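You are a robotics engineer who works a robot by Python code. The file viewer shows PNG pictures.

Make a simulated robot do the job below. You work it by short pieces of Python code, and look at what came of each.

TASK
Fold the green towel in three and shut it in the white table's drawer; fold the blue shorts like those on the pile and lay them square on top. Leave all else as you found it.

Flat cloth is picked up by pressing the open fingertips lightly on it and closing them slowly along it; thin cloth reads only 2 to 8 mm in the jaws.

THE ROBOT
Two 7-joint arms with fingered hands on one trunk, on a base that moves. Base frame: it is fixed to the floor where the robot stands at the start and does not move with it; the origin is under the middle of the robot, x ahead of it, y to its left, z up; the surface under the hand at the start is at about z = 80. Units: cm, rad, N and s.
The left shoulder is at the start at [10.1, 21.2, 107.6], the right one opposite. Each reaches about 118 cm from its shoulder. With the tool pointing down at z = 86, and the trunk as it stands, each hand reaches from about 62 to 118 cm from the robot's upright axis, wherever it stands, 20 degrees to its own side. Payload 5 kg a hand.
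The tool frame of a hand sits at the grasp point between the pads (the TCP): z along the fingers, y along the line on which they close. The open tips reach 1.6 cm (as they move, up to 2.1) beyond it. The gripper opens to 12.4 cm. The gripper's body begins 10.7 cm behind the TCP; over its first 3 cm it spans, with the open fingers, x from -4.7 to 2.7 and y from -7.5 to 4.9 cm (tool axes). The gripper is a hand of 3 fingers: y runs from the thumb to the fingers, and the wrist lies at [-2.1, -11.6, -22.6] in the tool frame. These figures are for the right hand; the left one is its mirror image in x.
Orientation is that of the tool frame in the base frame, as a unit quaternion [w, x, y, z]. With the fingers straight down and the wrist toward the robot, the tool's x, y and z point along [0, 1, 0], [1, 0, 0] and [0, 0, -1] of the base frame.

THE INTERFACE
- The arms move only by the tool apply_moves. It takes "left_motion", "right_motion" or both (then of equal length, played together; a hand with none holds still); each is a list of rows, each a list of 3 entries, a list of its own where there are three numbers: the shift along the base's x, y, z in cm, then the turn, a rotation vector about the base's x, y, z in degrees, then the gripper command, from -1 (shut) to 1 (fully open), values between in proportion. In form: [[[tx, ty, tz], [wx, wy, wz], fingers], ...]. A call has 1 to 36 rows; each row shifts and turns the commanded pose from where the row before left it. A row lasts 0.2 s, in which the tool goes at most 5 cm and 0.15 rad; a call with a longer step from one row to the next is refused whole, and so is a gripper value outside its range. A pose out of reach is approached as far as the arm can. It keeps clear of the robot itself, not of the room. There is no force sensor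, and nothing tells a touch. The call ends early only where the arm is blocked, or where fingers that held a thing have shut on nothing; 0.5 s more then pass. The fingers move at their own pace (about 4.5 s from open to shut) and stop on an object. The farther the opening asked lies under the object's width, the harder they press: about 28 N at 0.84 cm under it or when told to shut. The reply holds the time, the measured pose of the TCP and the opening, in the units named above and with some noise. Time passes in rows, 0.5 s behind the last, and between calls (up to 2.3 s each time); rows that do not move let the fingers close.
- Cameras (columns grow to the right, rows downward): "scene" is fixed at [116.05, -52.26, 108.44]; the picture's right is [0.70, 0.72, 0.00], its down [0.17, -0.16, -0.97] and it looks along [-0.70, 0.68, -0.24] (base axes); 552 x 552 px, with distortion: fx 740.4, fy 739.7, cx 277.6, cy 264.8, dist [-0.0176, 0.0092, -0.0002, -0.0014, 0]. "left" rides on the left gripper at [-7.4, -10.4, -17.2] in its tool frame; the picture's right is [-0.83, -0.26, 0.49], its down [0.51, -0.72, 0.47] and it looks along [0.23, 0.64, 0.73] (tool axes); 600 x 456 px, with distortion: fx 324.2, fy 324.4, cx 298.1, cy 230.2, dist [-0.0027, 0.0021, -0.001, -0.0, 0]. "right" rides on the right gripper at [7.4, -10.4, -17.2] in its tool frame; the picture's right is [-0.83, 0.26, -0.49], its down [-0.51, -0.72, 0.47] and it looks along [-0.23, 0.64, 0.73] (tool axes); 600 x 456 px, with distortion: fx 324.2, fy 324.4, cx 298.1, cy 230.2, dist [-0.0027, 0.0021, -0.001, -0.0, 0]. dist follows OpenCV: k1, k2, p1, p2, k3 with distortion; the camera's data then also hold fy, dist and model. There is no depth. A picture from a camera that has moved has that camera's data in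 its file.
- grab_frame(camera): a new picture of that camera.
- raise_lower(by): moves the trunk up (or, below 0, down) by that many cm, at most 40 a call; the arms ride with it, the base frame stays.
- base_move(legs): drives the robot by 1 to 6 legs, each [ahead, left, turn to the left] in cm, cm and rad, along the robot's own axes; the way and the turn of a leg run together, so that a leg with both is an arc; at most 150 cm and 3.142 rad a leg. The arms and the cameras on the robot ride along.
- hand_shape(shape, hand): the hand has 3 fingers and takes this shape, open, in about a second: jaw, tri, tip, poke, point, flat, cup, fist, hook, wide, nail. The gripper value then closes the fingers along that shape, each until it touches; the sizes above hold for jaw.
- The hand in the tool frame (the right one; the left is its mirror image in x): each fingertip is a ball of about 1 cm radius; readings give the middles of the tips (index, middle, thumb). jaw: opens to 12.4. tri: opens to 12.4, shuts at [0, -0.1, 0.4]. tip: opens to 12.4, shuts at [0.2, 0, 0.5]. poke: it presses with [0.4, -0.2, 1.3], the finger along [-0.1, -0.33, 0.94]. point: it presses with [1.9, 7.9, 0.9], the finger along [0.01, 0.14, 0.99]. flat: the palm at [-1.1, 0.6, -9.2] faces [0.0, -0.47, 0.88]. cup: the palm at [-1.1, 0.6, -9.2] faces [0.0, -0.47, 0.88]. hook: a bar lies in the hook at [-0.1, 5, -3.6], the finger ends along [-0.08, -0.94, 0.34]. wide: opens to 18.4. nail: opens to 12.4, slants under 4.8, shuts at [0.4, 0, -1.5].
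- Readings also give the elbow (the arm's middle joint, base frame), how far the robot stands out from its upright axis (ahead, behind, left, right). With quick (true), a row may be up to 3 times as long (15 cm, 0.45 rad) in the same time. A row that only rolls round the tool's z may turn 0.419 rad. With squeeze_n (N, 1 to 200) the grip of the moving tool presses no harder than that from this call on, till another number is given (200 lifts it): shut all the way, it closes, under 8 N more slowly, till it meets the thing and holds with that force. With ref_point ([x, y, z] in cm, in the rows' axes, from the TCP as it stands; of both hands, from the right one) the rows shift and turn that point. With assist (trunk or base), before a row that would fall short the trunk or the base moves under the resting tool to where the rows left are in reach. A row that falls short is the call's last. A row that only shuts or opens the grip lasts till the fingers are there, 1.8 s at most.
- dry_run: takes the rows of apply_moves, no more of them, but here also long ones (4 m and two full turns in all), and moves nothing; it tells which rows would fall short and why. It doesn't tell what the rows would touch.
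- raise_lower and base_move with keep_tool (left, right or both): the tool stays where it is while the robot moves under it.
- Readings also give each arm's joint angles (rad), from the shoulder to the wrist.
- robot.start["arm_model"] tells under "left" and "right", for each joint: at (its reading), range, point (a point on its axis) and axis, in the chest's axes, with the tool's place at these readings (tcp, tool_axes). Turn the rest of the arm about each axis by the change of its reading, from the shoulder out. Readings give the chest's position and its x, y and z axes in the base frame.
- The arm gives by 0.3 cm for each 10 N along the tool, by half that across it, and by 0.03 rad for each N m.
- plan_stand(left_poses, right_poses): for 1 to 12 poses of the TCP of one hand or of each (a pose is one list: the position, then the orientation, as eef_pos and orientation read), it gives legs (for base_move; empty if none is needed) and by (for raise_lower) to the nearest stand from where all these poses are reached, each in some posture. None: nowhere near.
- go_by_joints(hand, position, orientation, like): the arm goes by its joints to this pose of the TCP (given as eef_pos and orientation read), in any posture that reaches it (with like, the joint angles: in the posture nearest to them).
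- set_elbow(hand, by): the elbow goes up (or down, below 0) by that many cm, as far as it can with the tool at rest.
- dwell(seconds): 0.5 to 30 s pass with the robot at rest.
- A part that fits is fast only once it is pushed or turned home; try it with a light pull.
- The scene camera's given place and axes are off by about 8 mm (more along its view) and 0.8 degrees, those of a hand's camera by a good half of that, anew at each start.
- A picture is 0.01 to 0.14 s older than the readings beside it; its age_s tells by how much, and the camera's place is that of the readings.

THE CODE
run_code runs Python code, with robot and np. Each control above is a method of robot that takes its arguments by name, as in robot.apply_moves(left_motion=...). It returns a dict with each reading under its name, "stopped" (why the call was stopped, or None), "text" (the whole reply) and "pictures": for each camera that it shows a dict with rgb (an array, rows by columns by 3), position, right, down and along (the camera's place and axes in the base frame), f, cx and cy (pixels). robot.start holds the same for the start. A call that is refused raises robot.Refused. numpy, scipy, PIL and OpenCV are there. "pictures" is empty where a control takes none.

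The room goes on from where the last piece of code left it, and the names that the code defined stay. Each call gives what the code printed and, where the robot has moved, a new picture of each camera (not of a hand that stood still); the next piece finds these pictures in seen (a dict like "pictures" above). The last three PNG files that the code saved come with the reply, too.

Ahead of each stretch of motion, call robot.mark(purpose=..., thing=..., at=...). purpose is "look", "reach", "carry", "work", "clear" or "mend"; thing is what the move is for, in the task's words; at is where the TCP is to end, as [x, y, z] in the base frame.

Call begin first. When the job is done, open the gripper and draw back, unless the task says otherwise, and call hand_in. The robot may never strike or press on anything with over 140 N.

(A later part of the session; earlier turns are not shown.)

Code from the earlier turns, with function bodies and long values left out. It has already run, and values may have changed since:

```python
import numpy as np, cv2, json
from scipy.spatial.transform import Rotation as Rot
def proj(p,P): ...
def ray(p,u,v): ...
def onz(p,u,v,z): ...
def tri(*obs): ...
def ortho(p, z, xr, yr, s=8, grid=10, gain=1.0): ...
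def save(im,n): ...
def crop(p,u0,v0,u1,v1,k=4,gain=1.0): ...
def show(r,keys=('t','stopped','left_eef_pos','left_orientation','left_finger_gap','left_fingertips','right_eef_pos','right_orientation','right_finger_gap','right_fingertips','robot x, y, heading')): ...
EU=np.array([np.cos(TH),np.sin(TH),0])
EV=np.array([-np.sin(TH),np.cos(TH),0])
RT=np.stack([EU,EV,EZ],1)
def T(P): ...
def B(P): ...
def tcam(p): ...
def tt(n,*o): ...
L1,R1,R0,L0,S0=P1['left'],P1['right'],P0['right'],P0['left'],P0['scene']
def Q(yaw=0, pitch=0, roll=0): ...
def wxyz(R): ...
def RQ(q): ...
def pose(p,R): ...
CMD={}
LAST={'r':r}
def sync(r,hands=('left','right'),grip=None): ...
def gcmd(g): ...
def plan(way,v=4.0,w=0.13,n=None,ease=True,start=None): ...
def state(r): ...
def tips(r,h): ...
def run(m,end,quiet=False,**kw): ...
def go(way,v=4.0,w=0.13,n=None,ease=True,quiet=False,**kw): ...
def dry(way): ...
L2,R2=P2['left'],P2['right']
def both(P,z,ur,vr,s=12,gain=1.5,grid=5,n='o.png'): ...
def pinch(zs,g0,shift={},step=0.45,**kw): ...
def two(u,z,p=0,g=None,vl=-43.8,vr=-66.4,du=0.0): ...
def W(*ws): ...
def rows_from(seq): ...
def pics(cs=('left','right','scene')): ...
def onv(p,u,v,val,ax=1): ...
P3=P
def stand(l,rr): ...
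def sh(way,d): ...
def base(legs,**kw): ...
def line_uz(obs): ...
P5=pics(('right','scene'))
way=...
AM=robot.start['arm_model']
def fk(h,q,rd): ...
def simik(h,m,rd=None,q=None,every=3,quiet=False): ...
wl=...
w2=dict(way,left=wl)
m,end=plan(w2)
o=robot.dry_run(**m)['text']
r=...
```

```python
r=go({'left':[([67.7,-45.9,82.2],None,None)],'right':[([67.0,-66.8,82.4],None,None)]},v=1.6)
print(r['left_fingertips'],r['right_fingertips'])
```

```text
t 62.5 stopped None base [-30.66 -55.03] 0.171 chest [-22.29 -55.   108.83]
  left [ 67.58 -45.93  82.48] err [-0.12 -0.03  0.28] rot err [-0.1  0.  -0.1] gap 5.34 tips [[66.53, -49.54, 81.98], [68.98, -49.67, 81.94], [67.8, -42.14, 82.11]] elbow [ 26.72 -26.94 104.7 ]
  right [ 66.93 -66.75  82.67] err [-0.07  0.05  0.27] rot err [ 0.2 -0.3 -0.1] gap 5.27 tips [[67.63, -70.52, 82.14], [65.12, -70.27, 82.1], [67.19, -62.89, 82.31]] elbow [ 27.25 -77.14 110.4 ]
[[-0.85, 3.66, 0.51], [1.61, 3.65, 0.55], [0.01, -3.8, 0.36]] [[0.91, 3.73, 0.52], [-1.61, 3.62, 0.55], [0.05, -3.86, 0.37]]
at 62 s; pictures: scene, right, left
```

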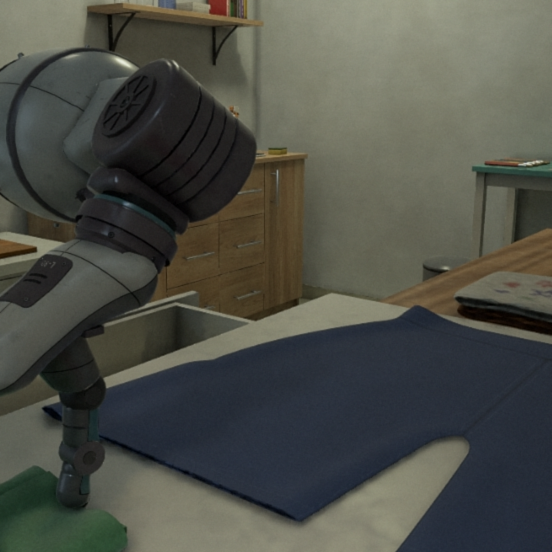

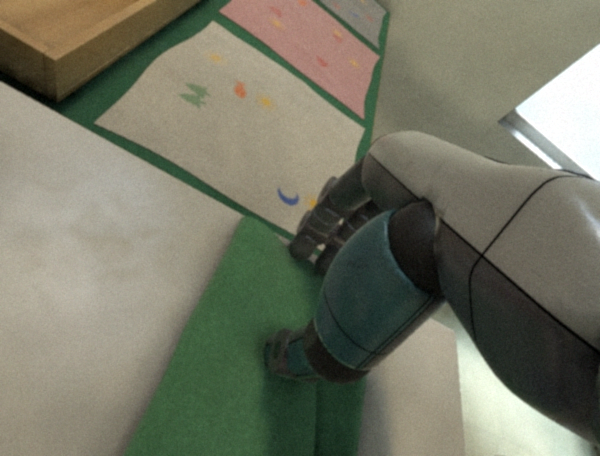

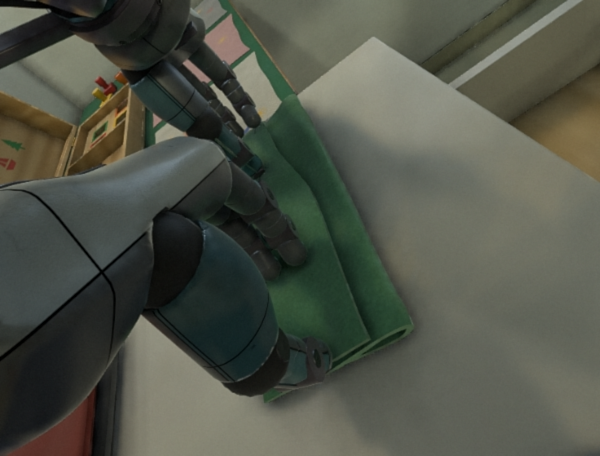

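```python
dry({'left':[([67.6,-48.0,82.2],None,None),([67.6,-48.0,87],None,None),([52,-36,87],Q(-90),None),([40,-26,85],None,None),([40,-26,71],None,None)],
     'right':[([67.1,-64.7,82.4],None,None),([67.1,-64.7,87],None,None),([52.4,-52.7,87],Q(-90),None),([40.4,-42.7,85],None,None),([40.4,-42.7,71],None,None)]})
r=pinch({'left':82.2,'right':82.4},5.4,shift={'left':[-0.1,-2.1,0],'right':[0.1,2.1,0]})
robot.mark(purpose='carry',thing='folded green towel, into the drawer',at=[float(x) for x in B([40.4,-44,71])])
r=go({'left':[([66.8,-47.7,86.5],None,None)],'right':[([66.3,-64.4,86.7],None,None)]},v=1.5)
```

```text
every row is in reach
left fingertips at the last pose, as now bent (base frame): [[43.6, -22.6, 70.6], [46.0, -22.2, 70.6], [43.1, -15.1, 70.8]]
right fingertips at the last pose, as now bent (base frame): [[48.5, -38.7, 70.5], [46.1, -39.1, 70.5], [46.4, -31.4, 70.6]]
t 65.4 stopped None base [-30.65 -55.04] 0.171 chest [-22.3  -55.   108.83]
  left [ 67.43 -47.86  82.51] err [-0.17  0.14  0.31] rot err [ 0.1 -0.1 -0. ] gap 1.16 tips [[66.43, -49.34, 82.09], [68.91, -49.29, 82.11], [67.37, -46.93, 82.42]] elbow [ 26.81 -27.58 104.5 ]
  right [ 66.96 -64.78  82.58] err [-0.14 -0.08  0.18] rot err [-0.1  0.  -0.1] gap 1.16 tips [[67.76, -66.22, 82.13], [65.41, -66.1, 82.16], [66.98, -63.76, 82.46]] elbow [ 27.35 -74.83 110.  ]
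t 66.7 stopped None base [-30.65 -55.04] 0.171 chest [-22.21 -55.   108.8 ]
  left [ 66.65 -47.65  86.55] err [-0.15  0.05  0.05] rot err [ 0.  0. -0.] gap 1.07 tips [[65.67, -49.26, 86.09], [68.19, -49.11, 86.14], [66.57, -46.74, 86.38]] elbow [ 26.59 -25.29 105.99]
  right [ 66.26 -64.42  86.73] err [-0.04 -0.02  0.03] rot err [ 0.   0.1 -0.1] gap 0.9 tips [[67.01, -65.7, 86.28], [64.54, -65.7, 86.32], [66.24, -63.35, 86.54]] elbow [ 27.19 -75.81 112.5 ]
at 67 s; pictures: scene, right, left
```

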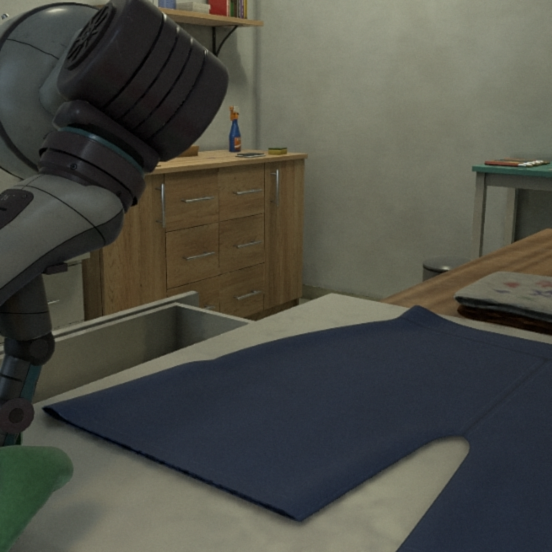

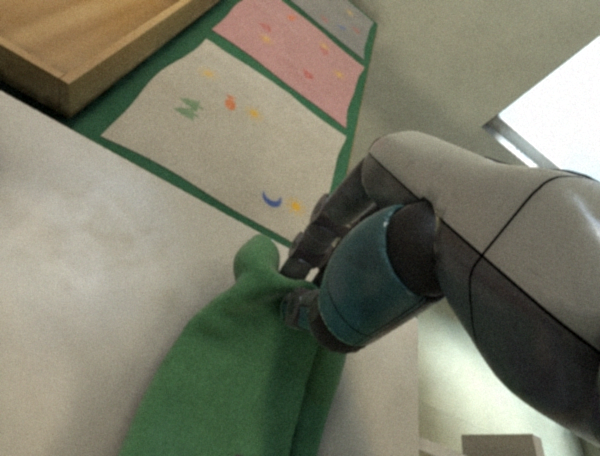

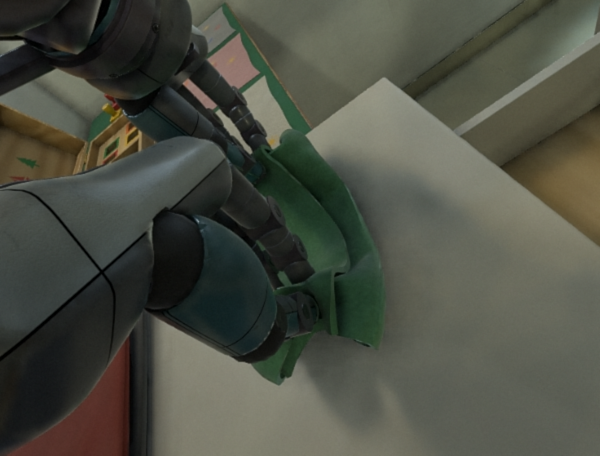

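```python
def pair(u,v,z,yaw=-90,d=16.8,g=None):
    a=np.radians(yaw+90);e=np.array([-np.sin(a),np.cos(a),0])*d/2
    return (np.array([u,v,z-0.1])+e,Q(yaw),g),(np.array([u,v,z+0.1])-e,Q(yaw),g)
r=go(W(pair(60,-52,88,-92),pair(48,-42,88,-90.5),pair(41,-36.5,85,-90),pair(40.2,-36,80,-90),pair(40.2,-36,75.5,-90)),v=3.2)
P=pics()
save(np.hstack([crop(P['left'],150,50,600,456,2,1.5)]),'c1.png')
```

```text
t 70.6 stopped None base [-30.65 -55.04] 0.171 chest [-22.2  -54.98 108.85]
  left [ 40.09 -27.47  75.42] err [-0.11  0.13  0.02] rot err [-0.1  0.4 -0. ] gap 1.05 tips [[39.18, -29.13, 74.97], [41.69, -28.86, 75.0], [39.96, -26.57, 75.25]] elbow [  4.3    6.55 100.51]
  right [ 40.16 -44.35  75.62] err [-0.04  0.05  0.02] rot err [-0.  -0.1 -0.2] gap 0.9 tips [[40.97, -45.59, 75.17], [38.6, -45.69, 75.2], [40.05, -43.46, 75.41]] elbow [ 26.4  -71.54 116.19]
at 71 s; pictures: scene, right, left, c1.png
```

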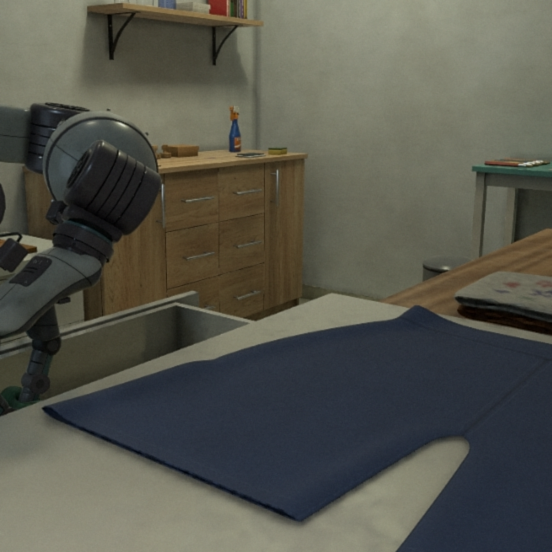

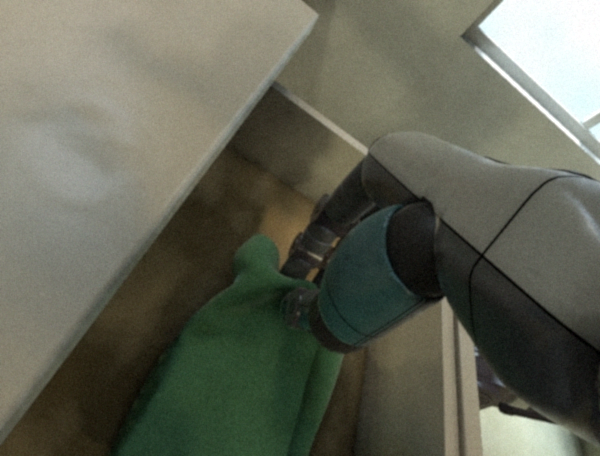

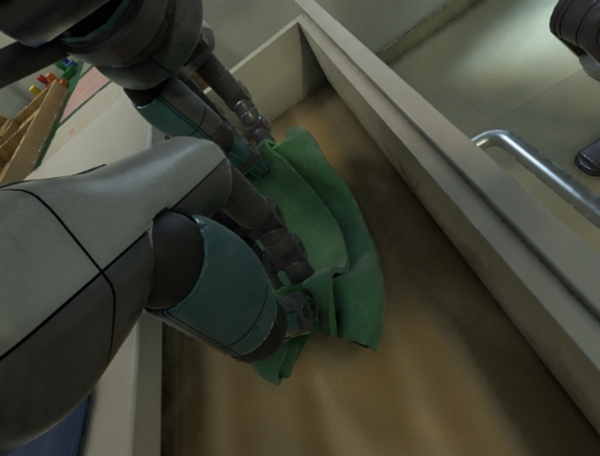

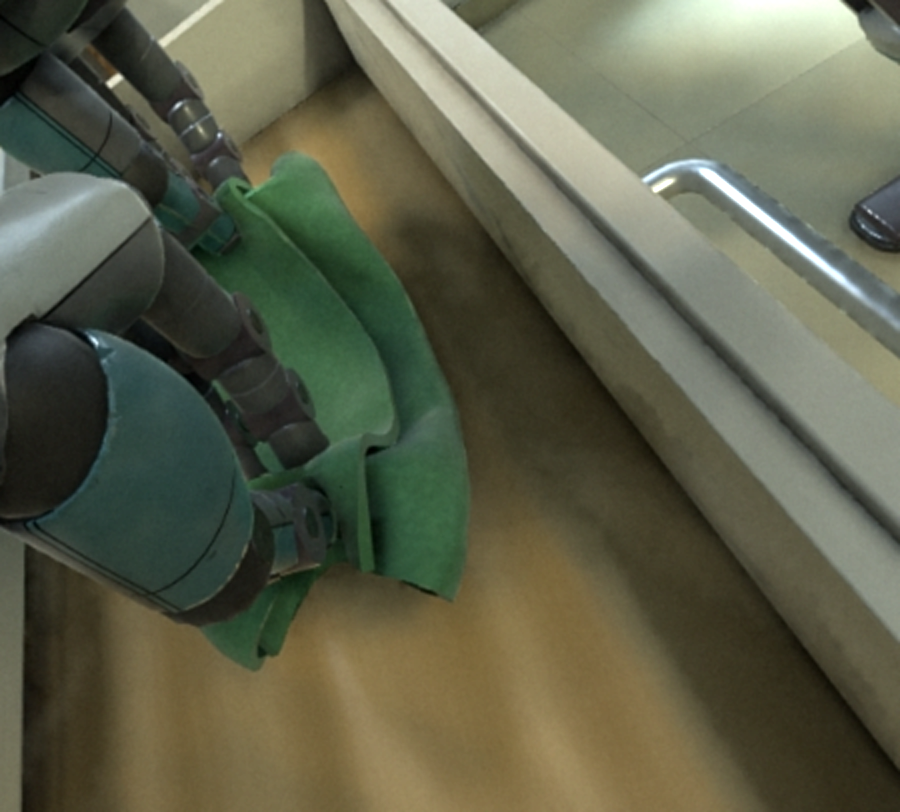

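```python
lc,rc=tcam(P['left']),tcam(P['right'])
print(onv(lc,329.5,83,-60.2).round(1),onv(lc,299,21,-60.2).round(1),onv(rc,275,180,-60.2).round(1),onv(rc,320,121,-60.2).round(1))
print('front floor line from right',onv(rc,359,400,30.2,0).round(1),onv(rc,442,400,30.2,0).round(1), onv(lc,440,215,75.5,2).round(1))
```

```text
[ 29.1 -60.2  66.9] [ 28.9 -60.2  76. ] [ 44.1 -60.2  68.1] [ 44.  -60.2  77.2]
front floor line from right [ 30.2 -42.2  69.4] [ 30.2 -41.5  77.7] [ 29.9 -27.5  75.5]
at 71 s; pictures: none, as the robot has not moved
```

```python
r=go(W(pair(40.4,-36,70.9,-90)),v=1.6)
for k in range(5):
    dz=[(np.array(r[h+'_eef_pos'])@RT-CMD[h]['p'])[2] for h in('left','right')]
    if min(dz)>=0.1: break
    r=go({h:[(CMD[h]['p']-[0,0,0.35 if d<0.1 else 0],None,None)] for h,d in zip(('left','right'),dz)},n=1)
```

```text
t 71.9 stopped None base [-30.65 -55.04] 0.171 chest [-22.29 -55.06 108.87]
  left [ 40.23 -27.55  71.2 ] err [-0.17  0.05  0.4 ] rot err [ 0.1 -0.1 -0. ] gap 1.07 tips [[39.33, -29.21, 70.74], [41.84, -28.93, 70.79], [40.1, -26.65, 71.03]] elbow [ 4.42  6.13 98.8 ]
  right [ 40.29 -44.47  71.16] err [-0.11 -0.07  0.16] rot err [-0.1 -0.2 -0.2] gap 0.9 tips [[41.11, -45.71, 70.72], [38.74, -45.8, 70.74], [40.18, -43.58, 70.95]] elbow [ 26.98 -71.74 111.7 ]
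at 72 s; pictures: scene, right, left
```

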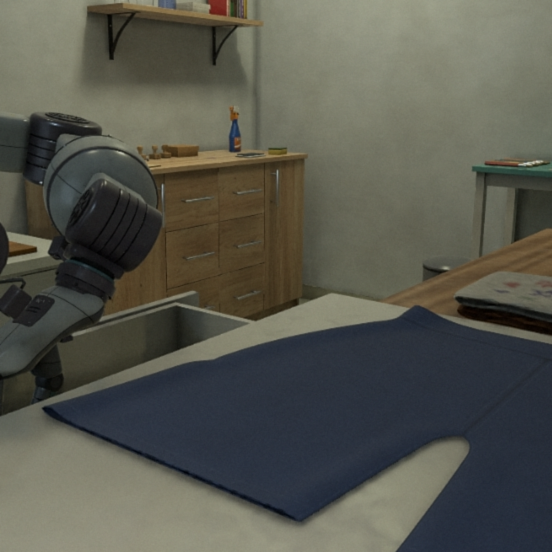

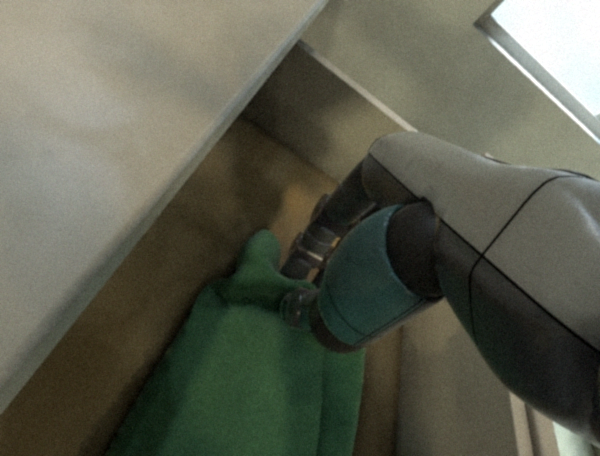

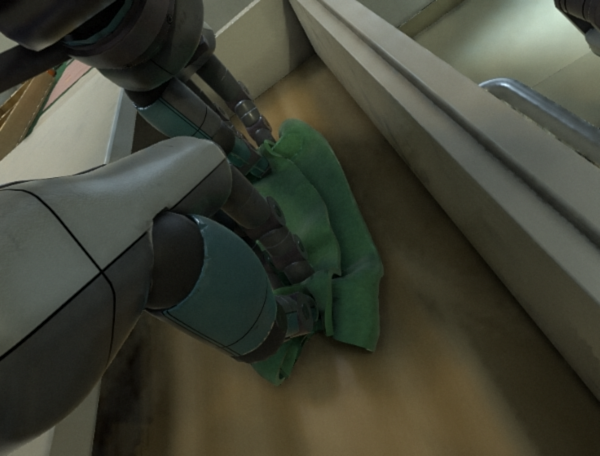

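```python
robot.mark(purpose='clear',thing='folded green towel in the drawer',at=[float(x) for x in B([42,-48,85])])
seq={}
for h,sg in(('left',1),('right',-1)):
    p=CMD[h]['p'].copy();p[2]=71.17;sq=[]
    for k,g in enumerate([1.6,2.15,2.7,3.25,3.8,4.35,4.9,5.5,5.6]):
        sq.append((p+[0,sg*(g-1.1)/2,0],CMD[h]['R'],g))
    seq[h]=sq
r=run(*rows_from(seq),quiet=True)
r=go({'left':[([40.4,-25.0,75],None,5.8),([40,-23.5,84],None,5.8)],'right':[([40.4,-47,75],None,5.8),([40.4,-48.5,84],None,5.8)]},v=3)
P=pics()
both(P,70,(22,60),(-62,-14),s=13,gain=1.6)
```

```text
t 76.4 stopped None base [-30.65 -55.04] 0.171 chest [-22.2  -55.01 108.8 ]
  left [ 39.89 -23.45  84.03] err [-0.11  0.05  0.03] rot err [-0.  -0.1 -0. ] gap 5.76 tips [[38.97, -27.37, 83.58], [41.45, -27.38, 83.58], [39.82, -19.43, 83.65]] elbow [  2.5    8.   103.52]
  right [ 40.4  -48.47  84.02] err [-0.    0.03  0.02] rot err [-0.  -0.1 -0.2] gap 5.76 tips [[41.21, -52.34, 83.58], [38.83, -52.39, 83.59], [40.41, -44.38, 83.65]] elbow [ 25.89 -77.44 119.6 ]
at 76 s; pictures: scene, right, left, o.png
```

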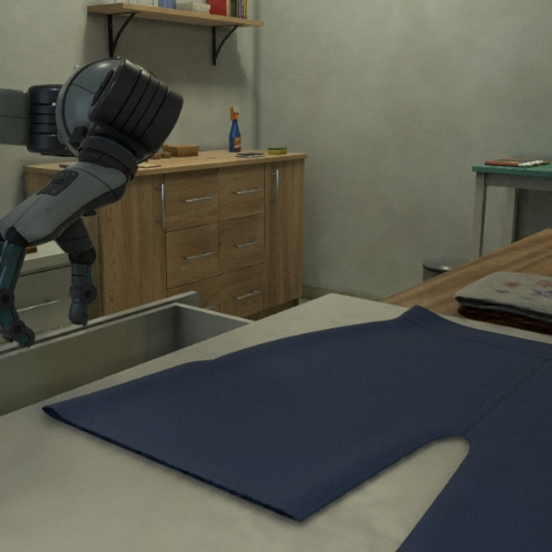

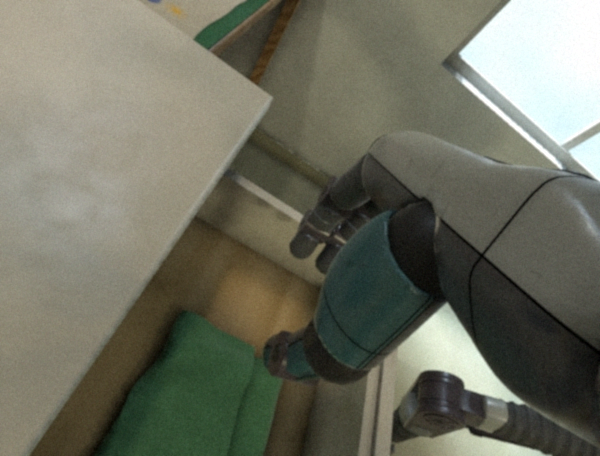

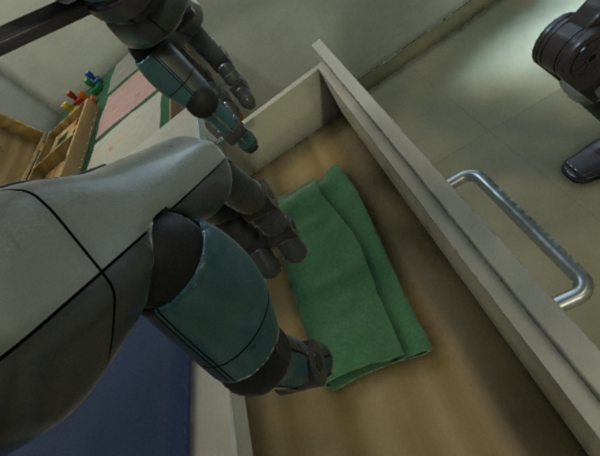

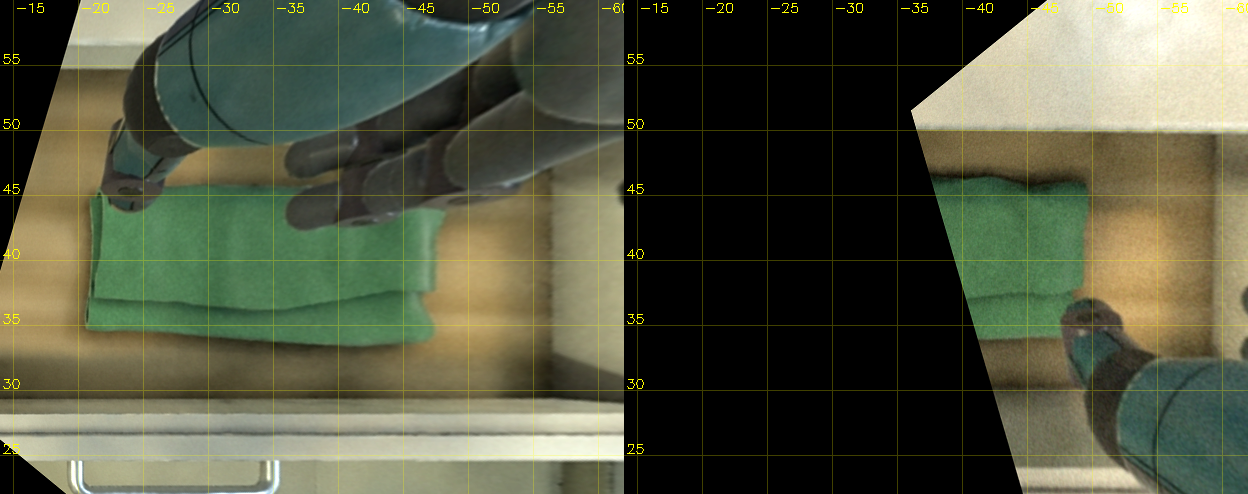

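```python
save(np.hstack([crop(P['left'],260,150,460,410,3,1.9),crop(P['right'],90,196,290,456,3,2.2)]),'c1.png')
print(r['left_joint angles'],r['right_joint angles'])
wl=[([30,-20,86],Q(-85,5),0),([20,-18,84],Q(-75,18),0),([17.5,-22,77],Q(-65,30),0),([19.5,-26.5,72],Q(-60,35),0),([33,-26.5,72],Q(-55,38),0),([44,-26.5,72],Q(-50,40),0)]
m,end=plan({'left':wl});print(robot.dry_run(**m)['text']);simik('left',m)
```

```text
[1.997, 1.129, -1.309, 1.693, 2.047, -1.316, -1.077] [2.491, 0.098, -1.941, 1.553, -1.405, 1.878, -0.211]
every row is in reach
left fingertips at the last pose, as now bent (base frame): [[49.7, -21.4, 74.2], [51.3, -19.5, 74.2], [45.6, -16.7, 69.2]]
1 [ 39. -23.  85.] [ 1.99  1.16 -1.3   1.72  2.06 -1.31 -1.07] elbow [  1.   9. 104.] wrist [ 41. -11. 107.]
4 [ 31. -20.  86.] [ 1.95  1.38 -1.28  1.92  2.16 -1.22 -1.06] elbow [ -8.  13. 105.] wrist [ 31.  -7. 108.]
7 [ 20. -18.  84.] [ 1.85  1.71 -1.36  2.12  2.43 -0.94 -1.28] elbow [-23.  14. 109.] wrist [ 18.  -0. 103.]
10 [ 18. -23.  76.] [ 1.85  1.77 -1.71  2.22  2.83 -0.56 -1.78] elbow [-26.  14. 109.] wrist [10. -2. 90.]
13 [ 22. -26.  72.] [ 1.94  1.62 -1.92  2.17  3.24 -0.4  -2.19] elbow [-20.  14. 106.] wrist [12. -6. 84.]
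16 [ 34. -26.  72.] [ 1.96  1.43 -1.88  1.98  3.43 -0.38 -2.26] elbow [-11.  13. 104.] wrist [22. -7. 83.]
19 [ 43. -26.  72.] [ 1.94  1.3  -1.8   1.82  3.56 -0.37 -2.3 ] elbow [ -5.  11. 102.] wrist [30. -7. 82.]
20 [ 44. -26.  72.] [ 1.93  1.28 -1.8   1.79  3.57 -0.36 -2.31] elbow [ -4.  11. 102.] wrist [31. -7. 82.]
at 76 s; pictures: scene, c1.png
```

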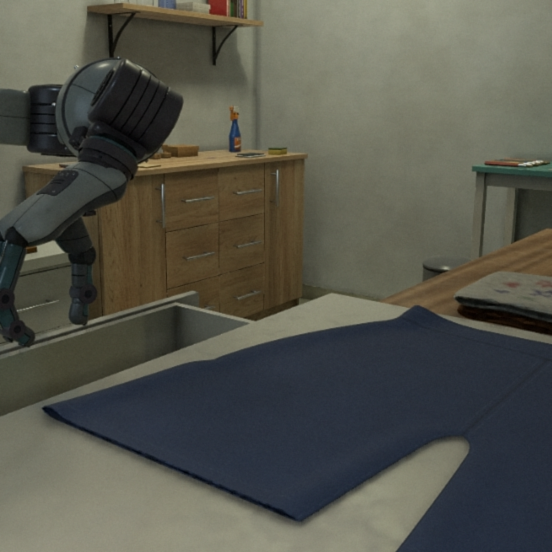

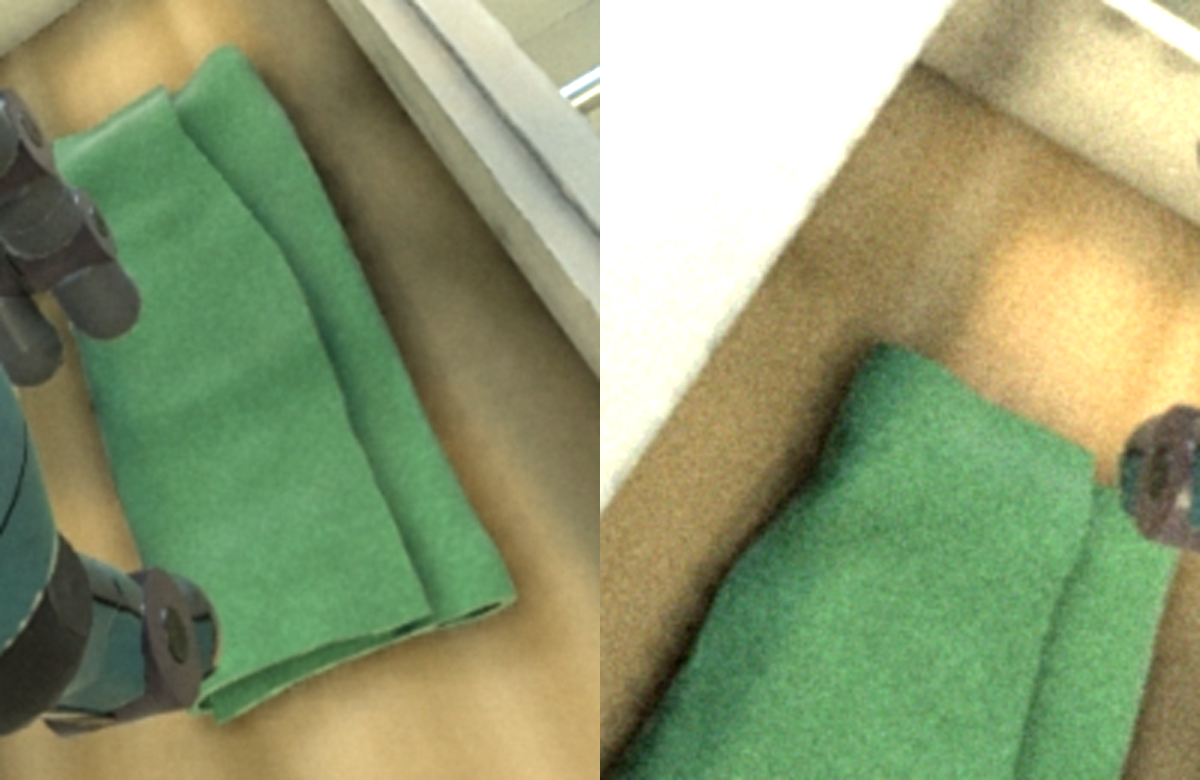

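```python
def lean(R,fwd=0,left=0):
    # fwd>0: fingers point forward (hand leans to the robot); left>0: fingers point to the left
    return Rot.from_rotvec(np.radians(-fwd)*EV)*Rot.from_rotvec(np.radians(left)*EU)*R
Rp=lean(Q(-85),8)
wl=[([30,-22,84.5],Q(-88),0),([20,-23.5,82.5],lean(Q(-85),4),0),([18,-25,76.5],Rp,0),([18.8,-26,71.6],Rp,0)]
wr=[([41,-55,89],Q(-68),5),([42,-62,93],Q(-45),5),([43,-67,95],Q(-25),5),([43.5,-70,96],Q(-12),5)]
m,end=plan({'left':wl+[([42.5,-26,71.6],Rp,0)],'right':wr+[([44,-75,96],Q(0),5)]});print(robot.dry_run(**m)['text']);simik('left',m,every=4);simik('right',m,every=4)
```

```text
every row is in reach
left fingertips at the last pose, as now bent (base frame): [[46.4, -22.3, 71.1], [48.7, -21.7, 71.4], [45.2, -14.4, 71.2]]
right fingertips at the last pose, as now bent (base frame): [[59.8, -65.0, 95.5], [60.1, -67.4, 95.5], [52.2, -67.1, 95.6]]
1 [ 39. -23.  84.] [ 1.99  1.15 -1.31  1.72  2.05 -1.31 -1.07] elbow [  2.   8. 104.] wrist [ 41. -12. 107.]
5 [ 29. -22.  85.] [ 1.96  1.37 -1.3   1.99  2.06 -1.22 -1.  ] elbow [ -8.  12. 105.] wrist [ 30. -10. 107.]
9 [ 19. -24.  82.] [ 1.9   1.57 -1.34  2.28  1.98 -1.01 -0.95] elbow [-17.  14. 107.] wrist [ 19. -12. 104.]
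13 [ 18. -26.  73.] [ 1.78  1.55 -1.47  2.32  1.79 -0.79 -0.97] elbow [-16.  14. 106.] wrist [ 16. -14.  95.]
17 [ 25. -26.  72.] [ 1.8   1.42 -1.45  2.17  1.81 -0.82 -0.99] elbow [-11.  13. 104.] wrist [ 23. -14.  94.]
21 [ 41. -26.  72.] [ 1.86  1.15 -1.41  1.77  1.9  -0.95 -1.1 ] elbow [  1.   8. 100.] wrist [ 39. -14.  94.]
22 [ 42. -26.  72.] [ 1.87  1.12 -1.41  1.72  1.91 -0.97 -1.12] elbow [  2.   8. 100.] wrist [ 40. -14.  94.]
1 [ 40. -49.  85.] [ 2.5   0.11 -1.94  1.58 -1.42  1.87 -0.24] elbow [ 26. -78. 120.] wrist [ 38. -38. 107.]
5 [ 41. -56.  90.] [ 2.61  0.3  -1.95  1.8  -1.6   1.79 -0.6 ] elbow [ 23. -87. 125.] wrist [ 34. -46. 112.]
9 [ 42. -63.  93.] [ 2.7   0.54 -1.96  1.98 -1.79  1.62 -1.04] elbow [ 18. -98. 126.] wrist [ 32. -57. 116.]
13 [ 43. -69.  96.] [ 2.74  0.77 -1.96  2.05 -1.9   1.37 -1.54] elbow [  12. -107.  125.] wrist [ 32. -68. 118.]
17 [ 44. -73.  96.] [ 2.74  0.88 -1.97  2.05 -1.9   1.25 -1.79] elbow [   9. -111.  123.] wrist [ 32. -74. 119.]
21 [ 44. -75.  96.] [ 2.74  0.94 -1.97  2.05 -1.88  1.18 -1.95] elbow [   7. -113.  122.] wrist [ 32. -77. 119.]
22 [ 44. -75.  96.] [ 2.74  0.95 -1.97  2.05 -1.88  1.17 -1.96] elbow [   7. -113.  122.] wrist [ 32. -77. 119.]
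at 76 s; pictures: scene
```

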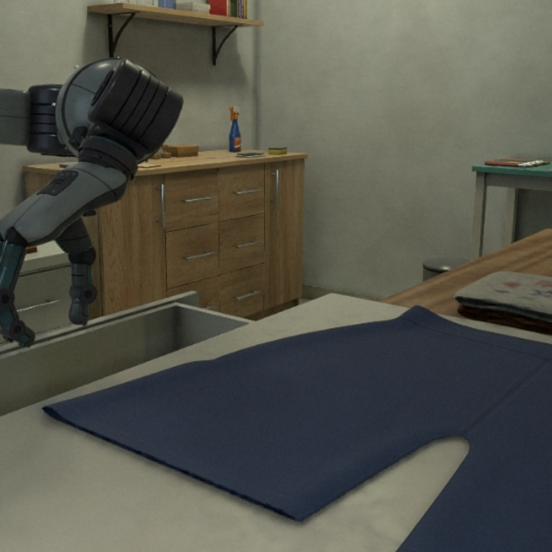

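```python
robot.mark(purpose='reach',thing="white table's drawer handle",at=[float(x) for x in B([18.8,-26,71.6])])
r=go({'left':wl,'right':wr},quiet=True)
robot.mark(purpose='work',thing="white table's drawer, shut",at=[float(x) for x in B([43,-26,71.6])])
r=go({'left':[([42.4,-26,71.6],Rp,0)],'right':[([44,-75,96],Q(0),5)]},v=2.0)
print(r['left_fingertips'])
P=pics()
save(np.hstack([crop(P['left'],150,0,600,456,2,1.5)]),'c1.png')
```

```text
t 83.2 stopped None base [-30.65 -55.04] 0.171 chest [-22.26 -55.   108.94]
  left [ 42.27 -25.94  71.68] err [-0.13  0.06  0.08] rot err [0.  0.1 0.1] gap 0.0 tips [[41.51, -26.61, 71.17], [44.0, -26.18, 71.53], [42.29, -25.07, 71.46]] elbow [  2.15   7.64 100.01]
  right [ 43.95 -74.98  96.01] err [-0.05  0.02  0.01] rot err [-0.3  0.  -0.1] gap 5.0 tips [[47.46, -74.16, 95.54], [47.45, -76.62, 95.52], [40.41, -74.96, 95.61]] elbow [   7.4  -113.52  118.8 ]
[[-0.88, 0.59, 0.4], [1.66, 0.38, 0.39], [0.07, -0.87, 0.22]]
at 83 s; pictures: scene, right, left, c1.png
```

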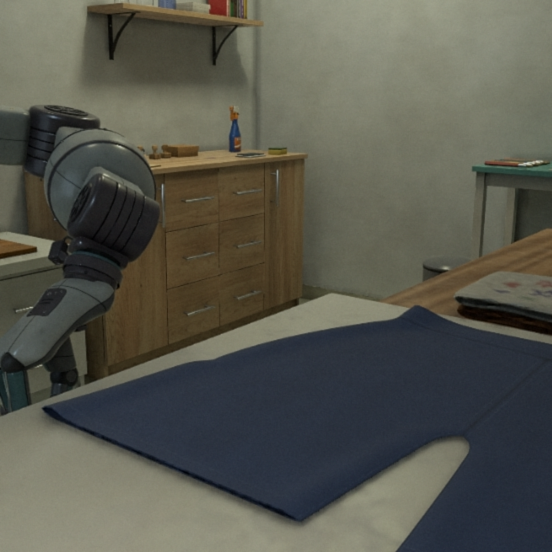

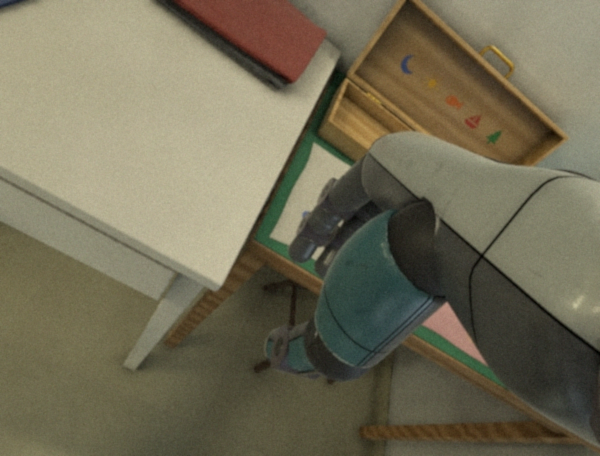

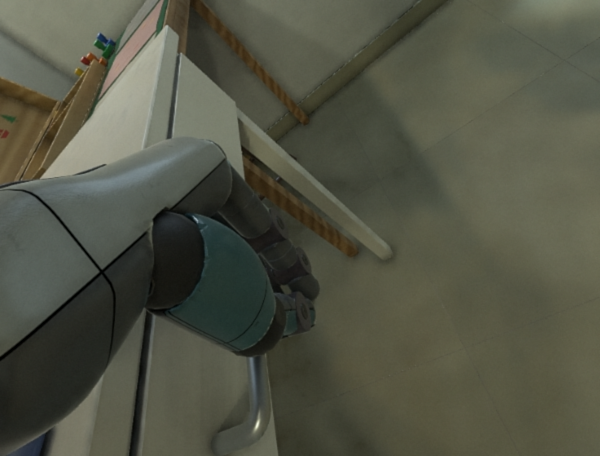

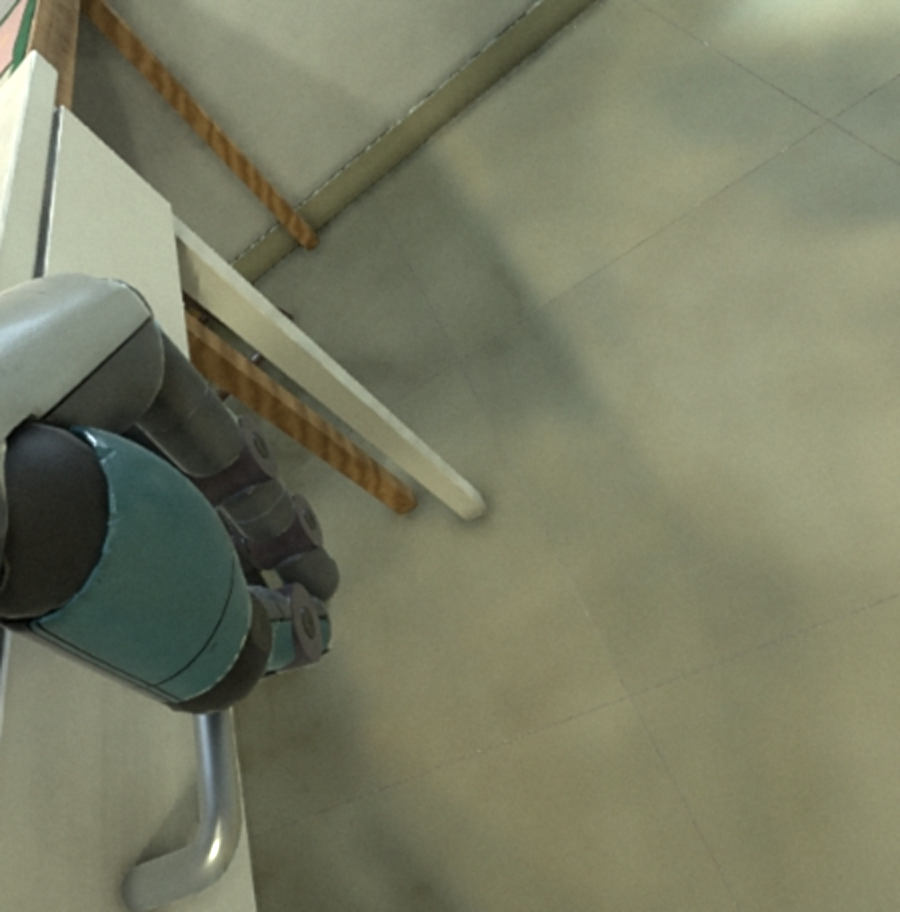

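```python
Pb=P
r=go({'left':[([43.4,-26,71.6],Rp,0)]},n=2)
print(r['left_fingertips'])
P=pics()
for q in(Pb,P):
    lc=tcam(q['left']);print(lc['position'])
save(np.vstack([np.hstack([crop(q['right'],60,190,240,320,3,1.5) for q in(Pb,P)]),crop(R1,0,190,360,320,3,1.5)]),'c1.png')
```

```text
t 84.0 stopped None base [-30.68 -55.03] 0.171 chest [-22.42 -55.04 108.94]
  left [ 42.81 -25.93  71.7 ] err [-0.59  0.07  0.1 ] rot err [ 0.   0.1 -0.4] gap 0.0 tips [[42.05, -26.58, 71.19], [44.32, -26.15, 71.52], [42.84, -25.05, 71.48]] elbow [ 2.66  7.26 99.8 ]
  right [ 43.79 -74.95  96.11] err [-0.21  0.05  0.11] rot err [-0.3  0.  -0.1] gap 5.0 tips [[47.3, -74.12, 95.64], [47.3, -76.58, 95.62], [40.25, -74.92, 95.71]] elbow [   7.4  -113.52  118.8 ]
[[-0.88, 0.59, 0.4], [1.45, 0.34, 0.39], [0.07, -0.87, 0.22]]
[ 31.77883898 -16.18523689  87.54      ]
[ 32.38746316 -16.12799523  87.58      ]
at 84 s; pictures: scene, left, c1.png
```

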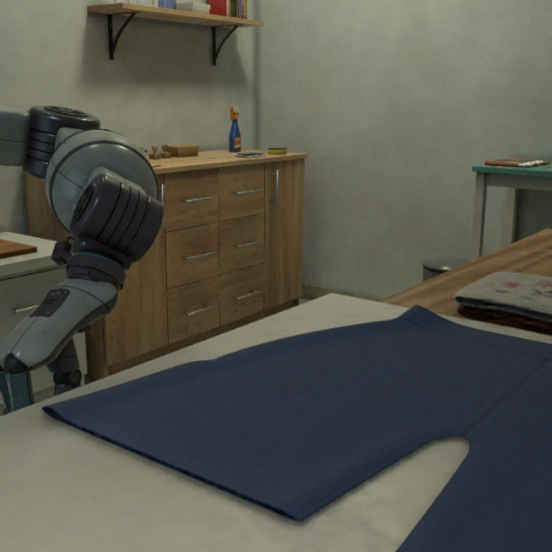

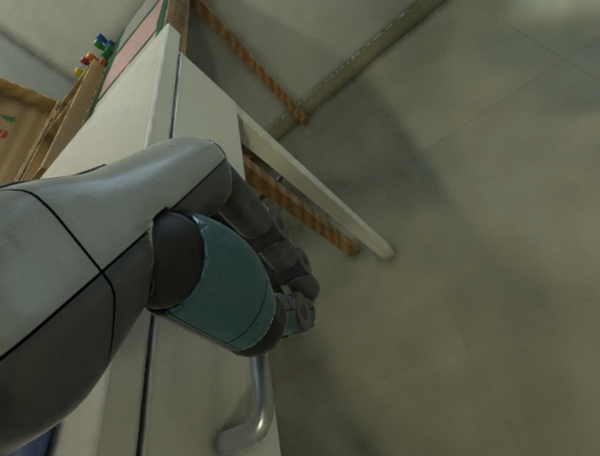

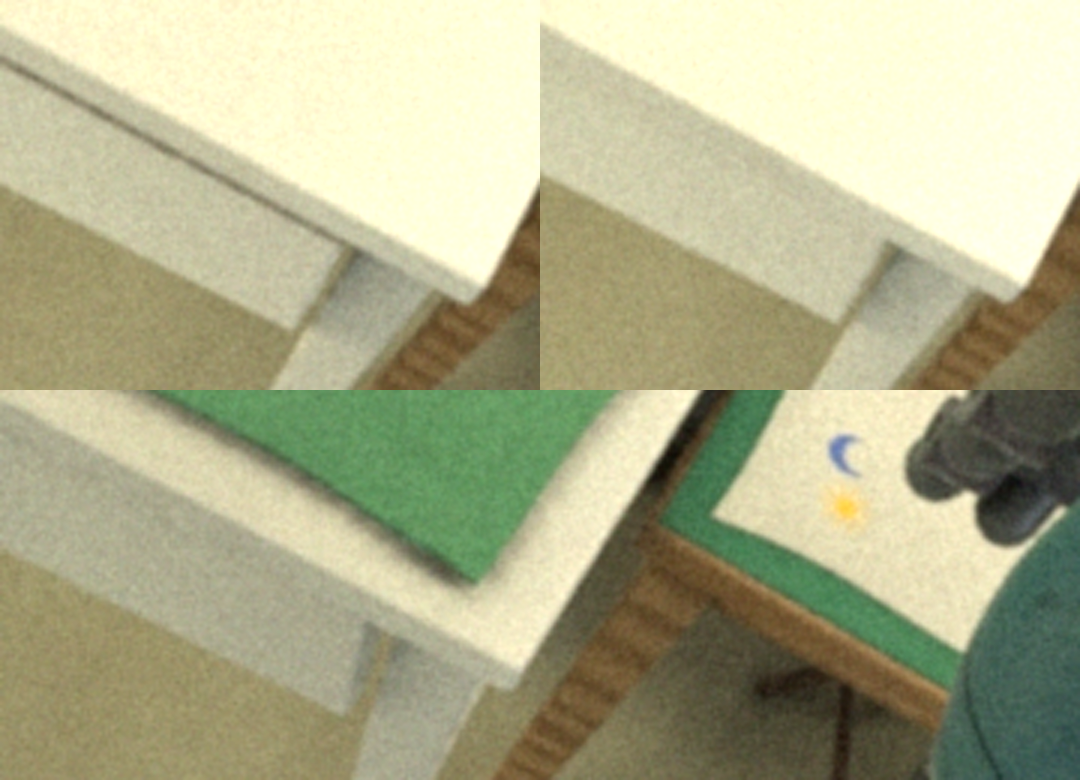

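```python
robot.mark(purpose='clear',thing="white table's drawer, shut",at=[float(x) for x in B([44,-34,96])])
way={'left':[([39.5,-26,73],Rp,4),([39,-27,82],lean(Q(-62),4),5),([42,-31,91],Q(-28),5),([45,-34,96],Q(0),5)]}
m,end=plan(way);o=robot.dry_run(**m)['text'];print(o)
assert o.startswith('every row')
r=run(m,end)
robot.mark(purpose='reach',thing='blue shorts, near edge',at=[float(x) for x in B([56,-30,82])])
r=base([[14,45,0]])
P6=pics()
save(np.hstack([ortho(tcam(P6[c]),80.3,(45,125),(-50,25),s=9,gain=1.6,grid=5) for c in('left','right')]),'o.png')
```

```text
every row is in reach
left fingertips at the last pose, as now bent (base frame): [[50.8, -26.5, 95.6], [50.1, -24.2, 95.7], [49.1, -25.8, 95.8]]
t 87.6 stopped None base [-30.65 -55.04] 0.171 chest [-22.2  -54.99 108.81]
  left [ 44.95 -33.84  96.07] err [-0.05  0.16  0.07] rot err [-0.1  0.1  0.2] gap 4.73 tips [[48.39, -34.7, 95.57], [48.38, -32.15, 95.53], [41.41, -33.91, 95.67]] elbow [  8.8    3.97 109.61]
  right [ 43.94 -74.97  96.03] err [-0.06  0.03  0.03] rot err [-0.2  0.1 -0.1] gap 5.0 tips [[47.45, -74.14, 95.56], [47.45, -76.6, 95.53], [40.4, -74.95, 95.64]] elbow [   7.38 -113.51  118.71]
t 91.9 stopped None base [-16.87  -9.8 ] 0.176 chest [ -8.34  -9.41 108.81]
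  left [58.78 11.67 96.  ] err [0. 0. 0.] rot err [0. 0. 0.] gap 4.73 tips [[62.22, 10.8, 95.5], [62.22, 13.35, 95.46], [55.25, 11.62, 95.6]] elbow [ 22.65  49.45 109.6 ]
  right [ 57.81 -29.37  96.  ] err [0. 0. 0.] rot err [0. 0. 0.] gap 5.0 tips [[61.33, -28.54, 95.53], [61.32, -31.0, 95.5], [54.27, -29.34, 95.61]] elbow [ 21.23 -68.1  118.69]
at 92 s; pictures: scene, right, left, o.png
```

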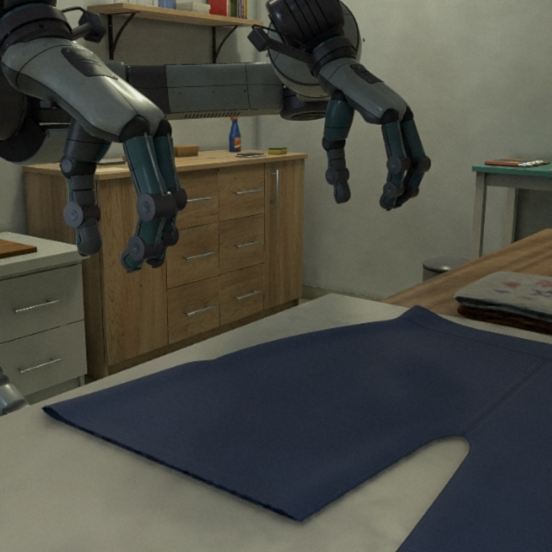

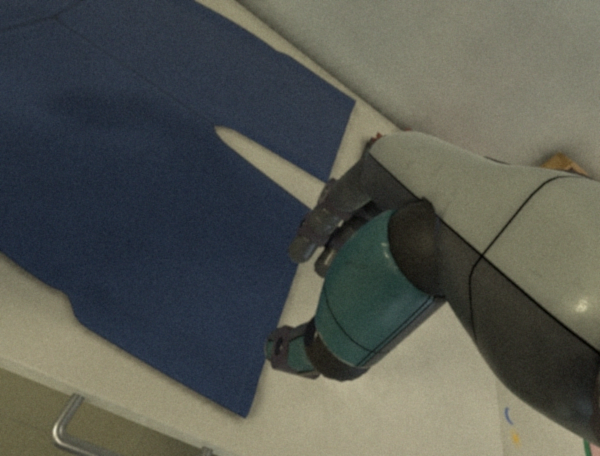

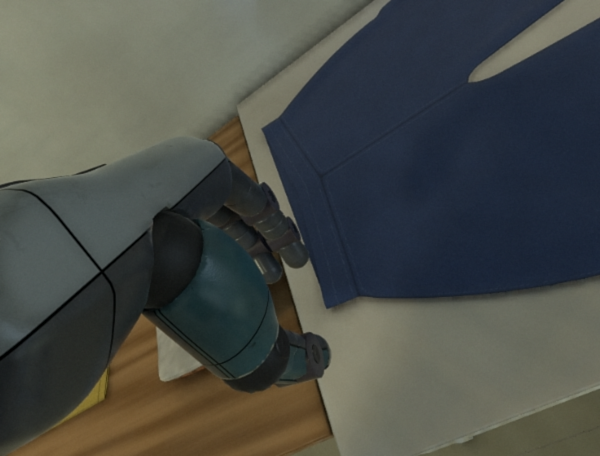

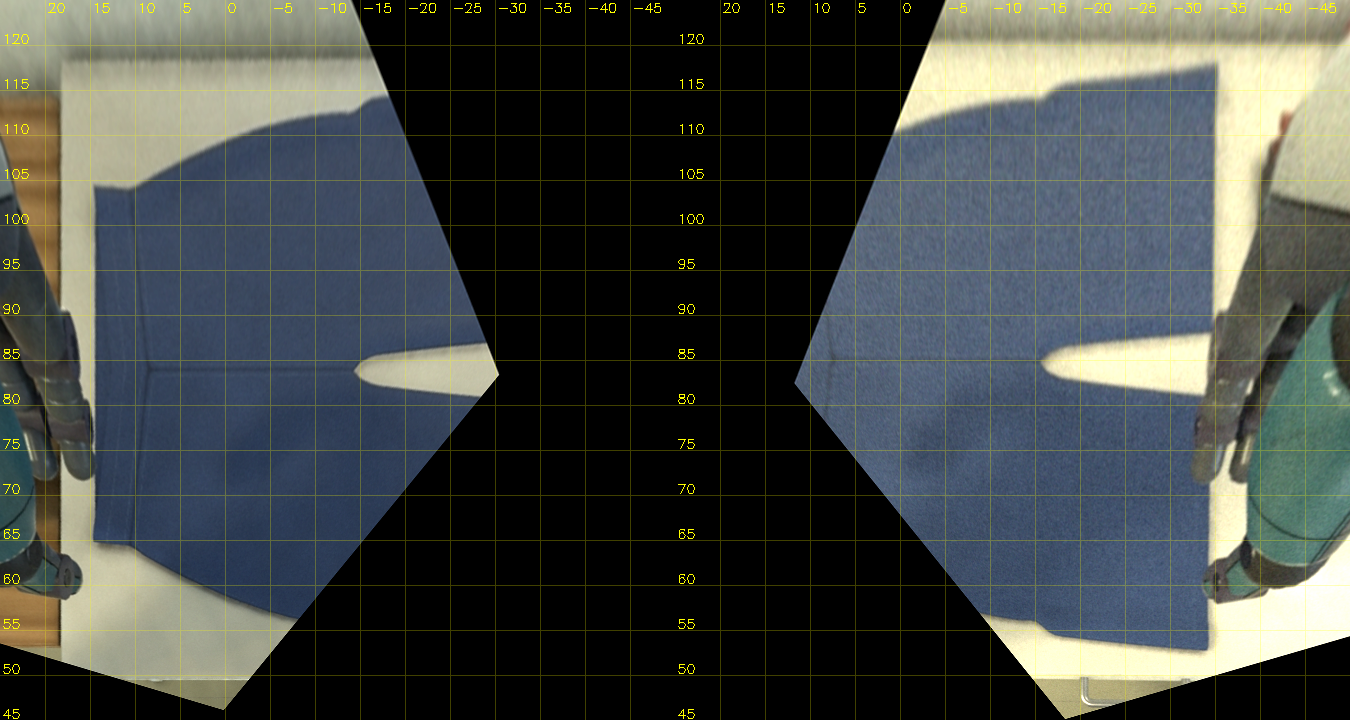

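```python
L6,R6=P6['left'],P6['right']
V={'S0':('s',S0),'R0':('r',R0),'L0':('l',L0),'L1':('l',L1),'R1':('r',R1),'L2':('l',L2),'R2':('r',R2),'L6':('l',L6),'R6':('r',R6),'L3':('l',P3['left']),'R3':('r',P3['right']),'R5':('r',P5['right']),'R7':('r',Pb['right'])}
OBS={
'HNO':{'S0':(42,408),'R0':(211,393),'L1':(444,248),'R6':(246,417)},
'HNI':{'S0':(301,521),'R0':(267,174),'L1':(357,124),'R5':(98,13)},
'HFI':{'R0':(276,142),'L1':(342.5,105)},
'HFO':{'R0':(299,54),'L1':(302,47.5),'R6':(355,101),'L2':(190,73)},
'CR':{'R0':(140,90),'L0':(524,71),'L1':(264,172),'R6':(215,127),'L6':(468,81),'S0':(464,437)},
'WN':{'L0':(446,310),'L6':(326,308),'S0':(417,305)},
'WF':{'L0':(299,144),'L6':(262,129)},
'WJ':{'L0':(387,179),'L6':(323,176),'R6':(57,16)},
'TFR':{'R1':(172,284),'R2':(309,414),'R5':(287,314),'R7':(219,287)},
'TBR':{'R1':(325,42),'R2':(390,54),'R7':(340,51),'L3':(371,43),'R3':(323,111)},
'TFL':{'L1':(131,432),'S0':(331,293)},
'TBL':{'L0':(260,127),'L6':(238,105)},
'RNL':{'L1':(366.5,76),'R0':(314.5,152),'L2':(222,119),'R3':(113,42),'R5':(166,20)},
'RFL':{'L1':(332.5,37.5),'R0':(325.5,86),'L2':(209,65),'R3':(177,17),'R5':(208,3),'L3':(248,152)},
'RHF':{'L1':(346,5),'R0':(355,79),'L2':(233,24),'R3':(224,36),'R5':(247,21),'L3':(271,115)},
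'RNR':{'R1':(269,68),'R2':(357,95),'R3':(291,154),'L3':(411,85),'R5':(305,114),'R7':(293,81)},
'RFR':{'R1':(309,21),'R2':(378,33),'R3':(309,95),'L3':(348,52),'R5':(316,75),'R7':(326,33)},
}
tiles=[]
for n,o in OBS.items():
    row=[]
    for vn,(u,v) in o.items():
        im=cv2.copyMakeBorder(V[vn][1]['rgb'],20,20,20,20,cv2.BORDER_CONSTANT)
        M=np.array([[6,0,42-6*(u+20)],[0,6,42-6*(v+20)]],float)
        t=np.clip(cv2.warpAffine(im,M,(84,84),flags=cv2.INTER_CUBIC)*1.7,0,255).astype(np.uint8)
        cv2.circle(t,(42,42),2,(255,255,0),-1);cv2.putText(t,n+' '+vn,(1,10),0,0.36,(255,0,255),1);row.append(t)
    row+= [np.zeros((84,84,3),np.uint8)]*(6-len(row));tiles.append(np.hstack(row))
tiles.append(np.zeros_like(tiles[0]))
save(cv2.resize(np.hstack([np.vstack(tiles[:9]),np.vstack(tiles[9:])]),None,fx=1.35,fy=1.35),'c1.png')
```

```text
at 92 s; pictures: c1.png
```

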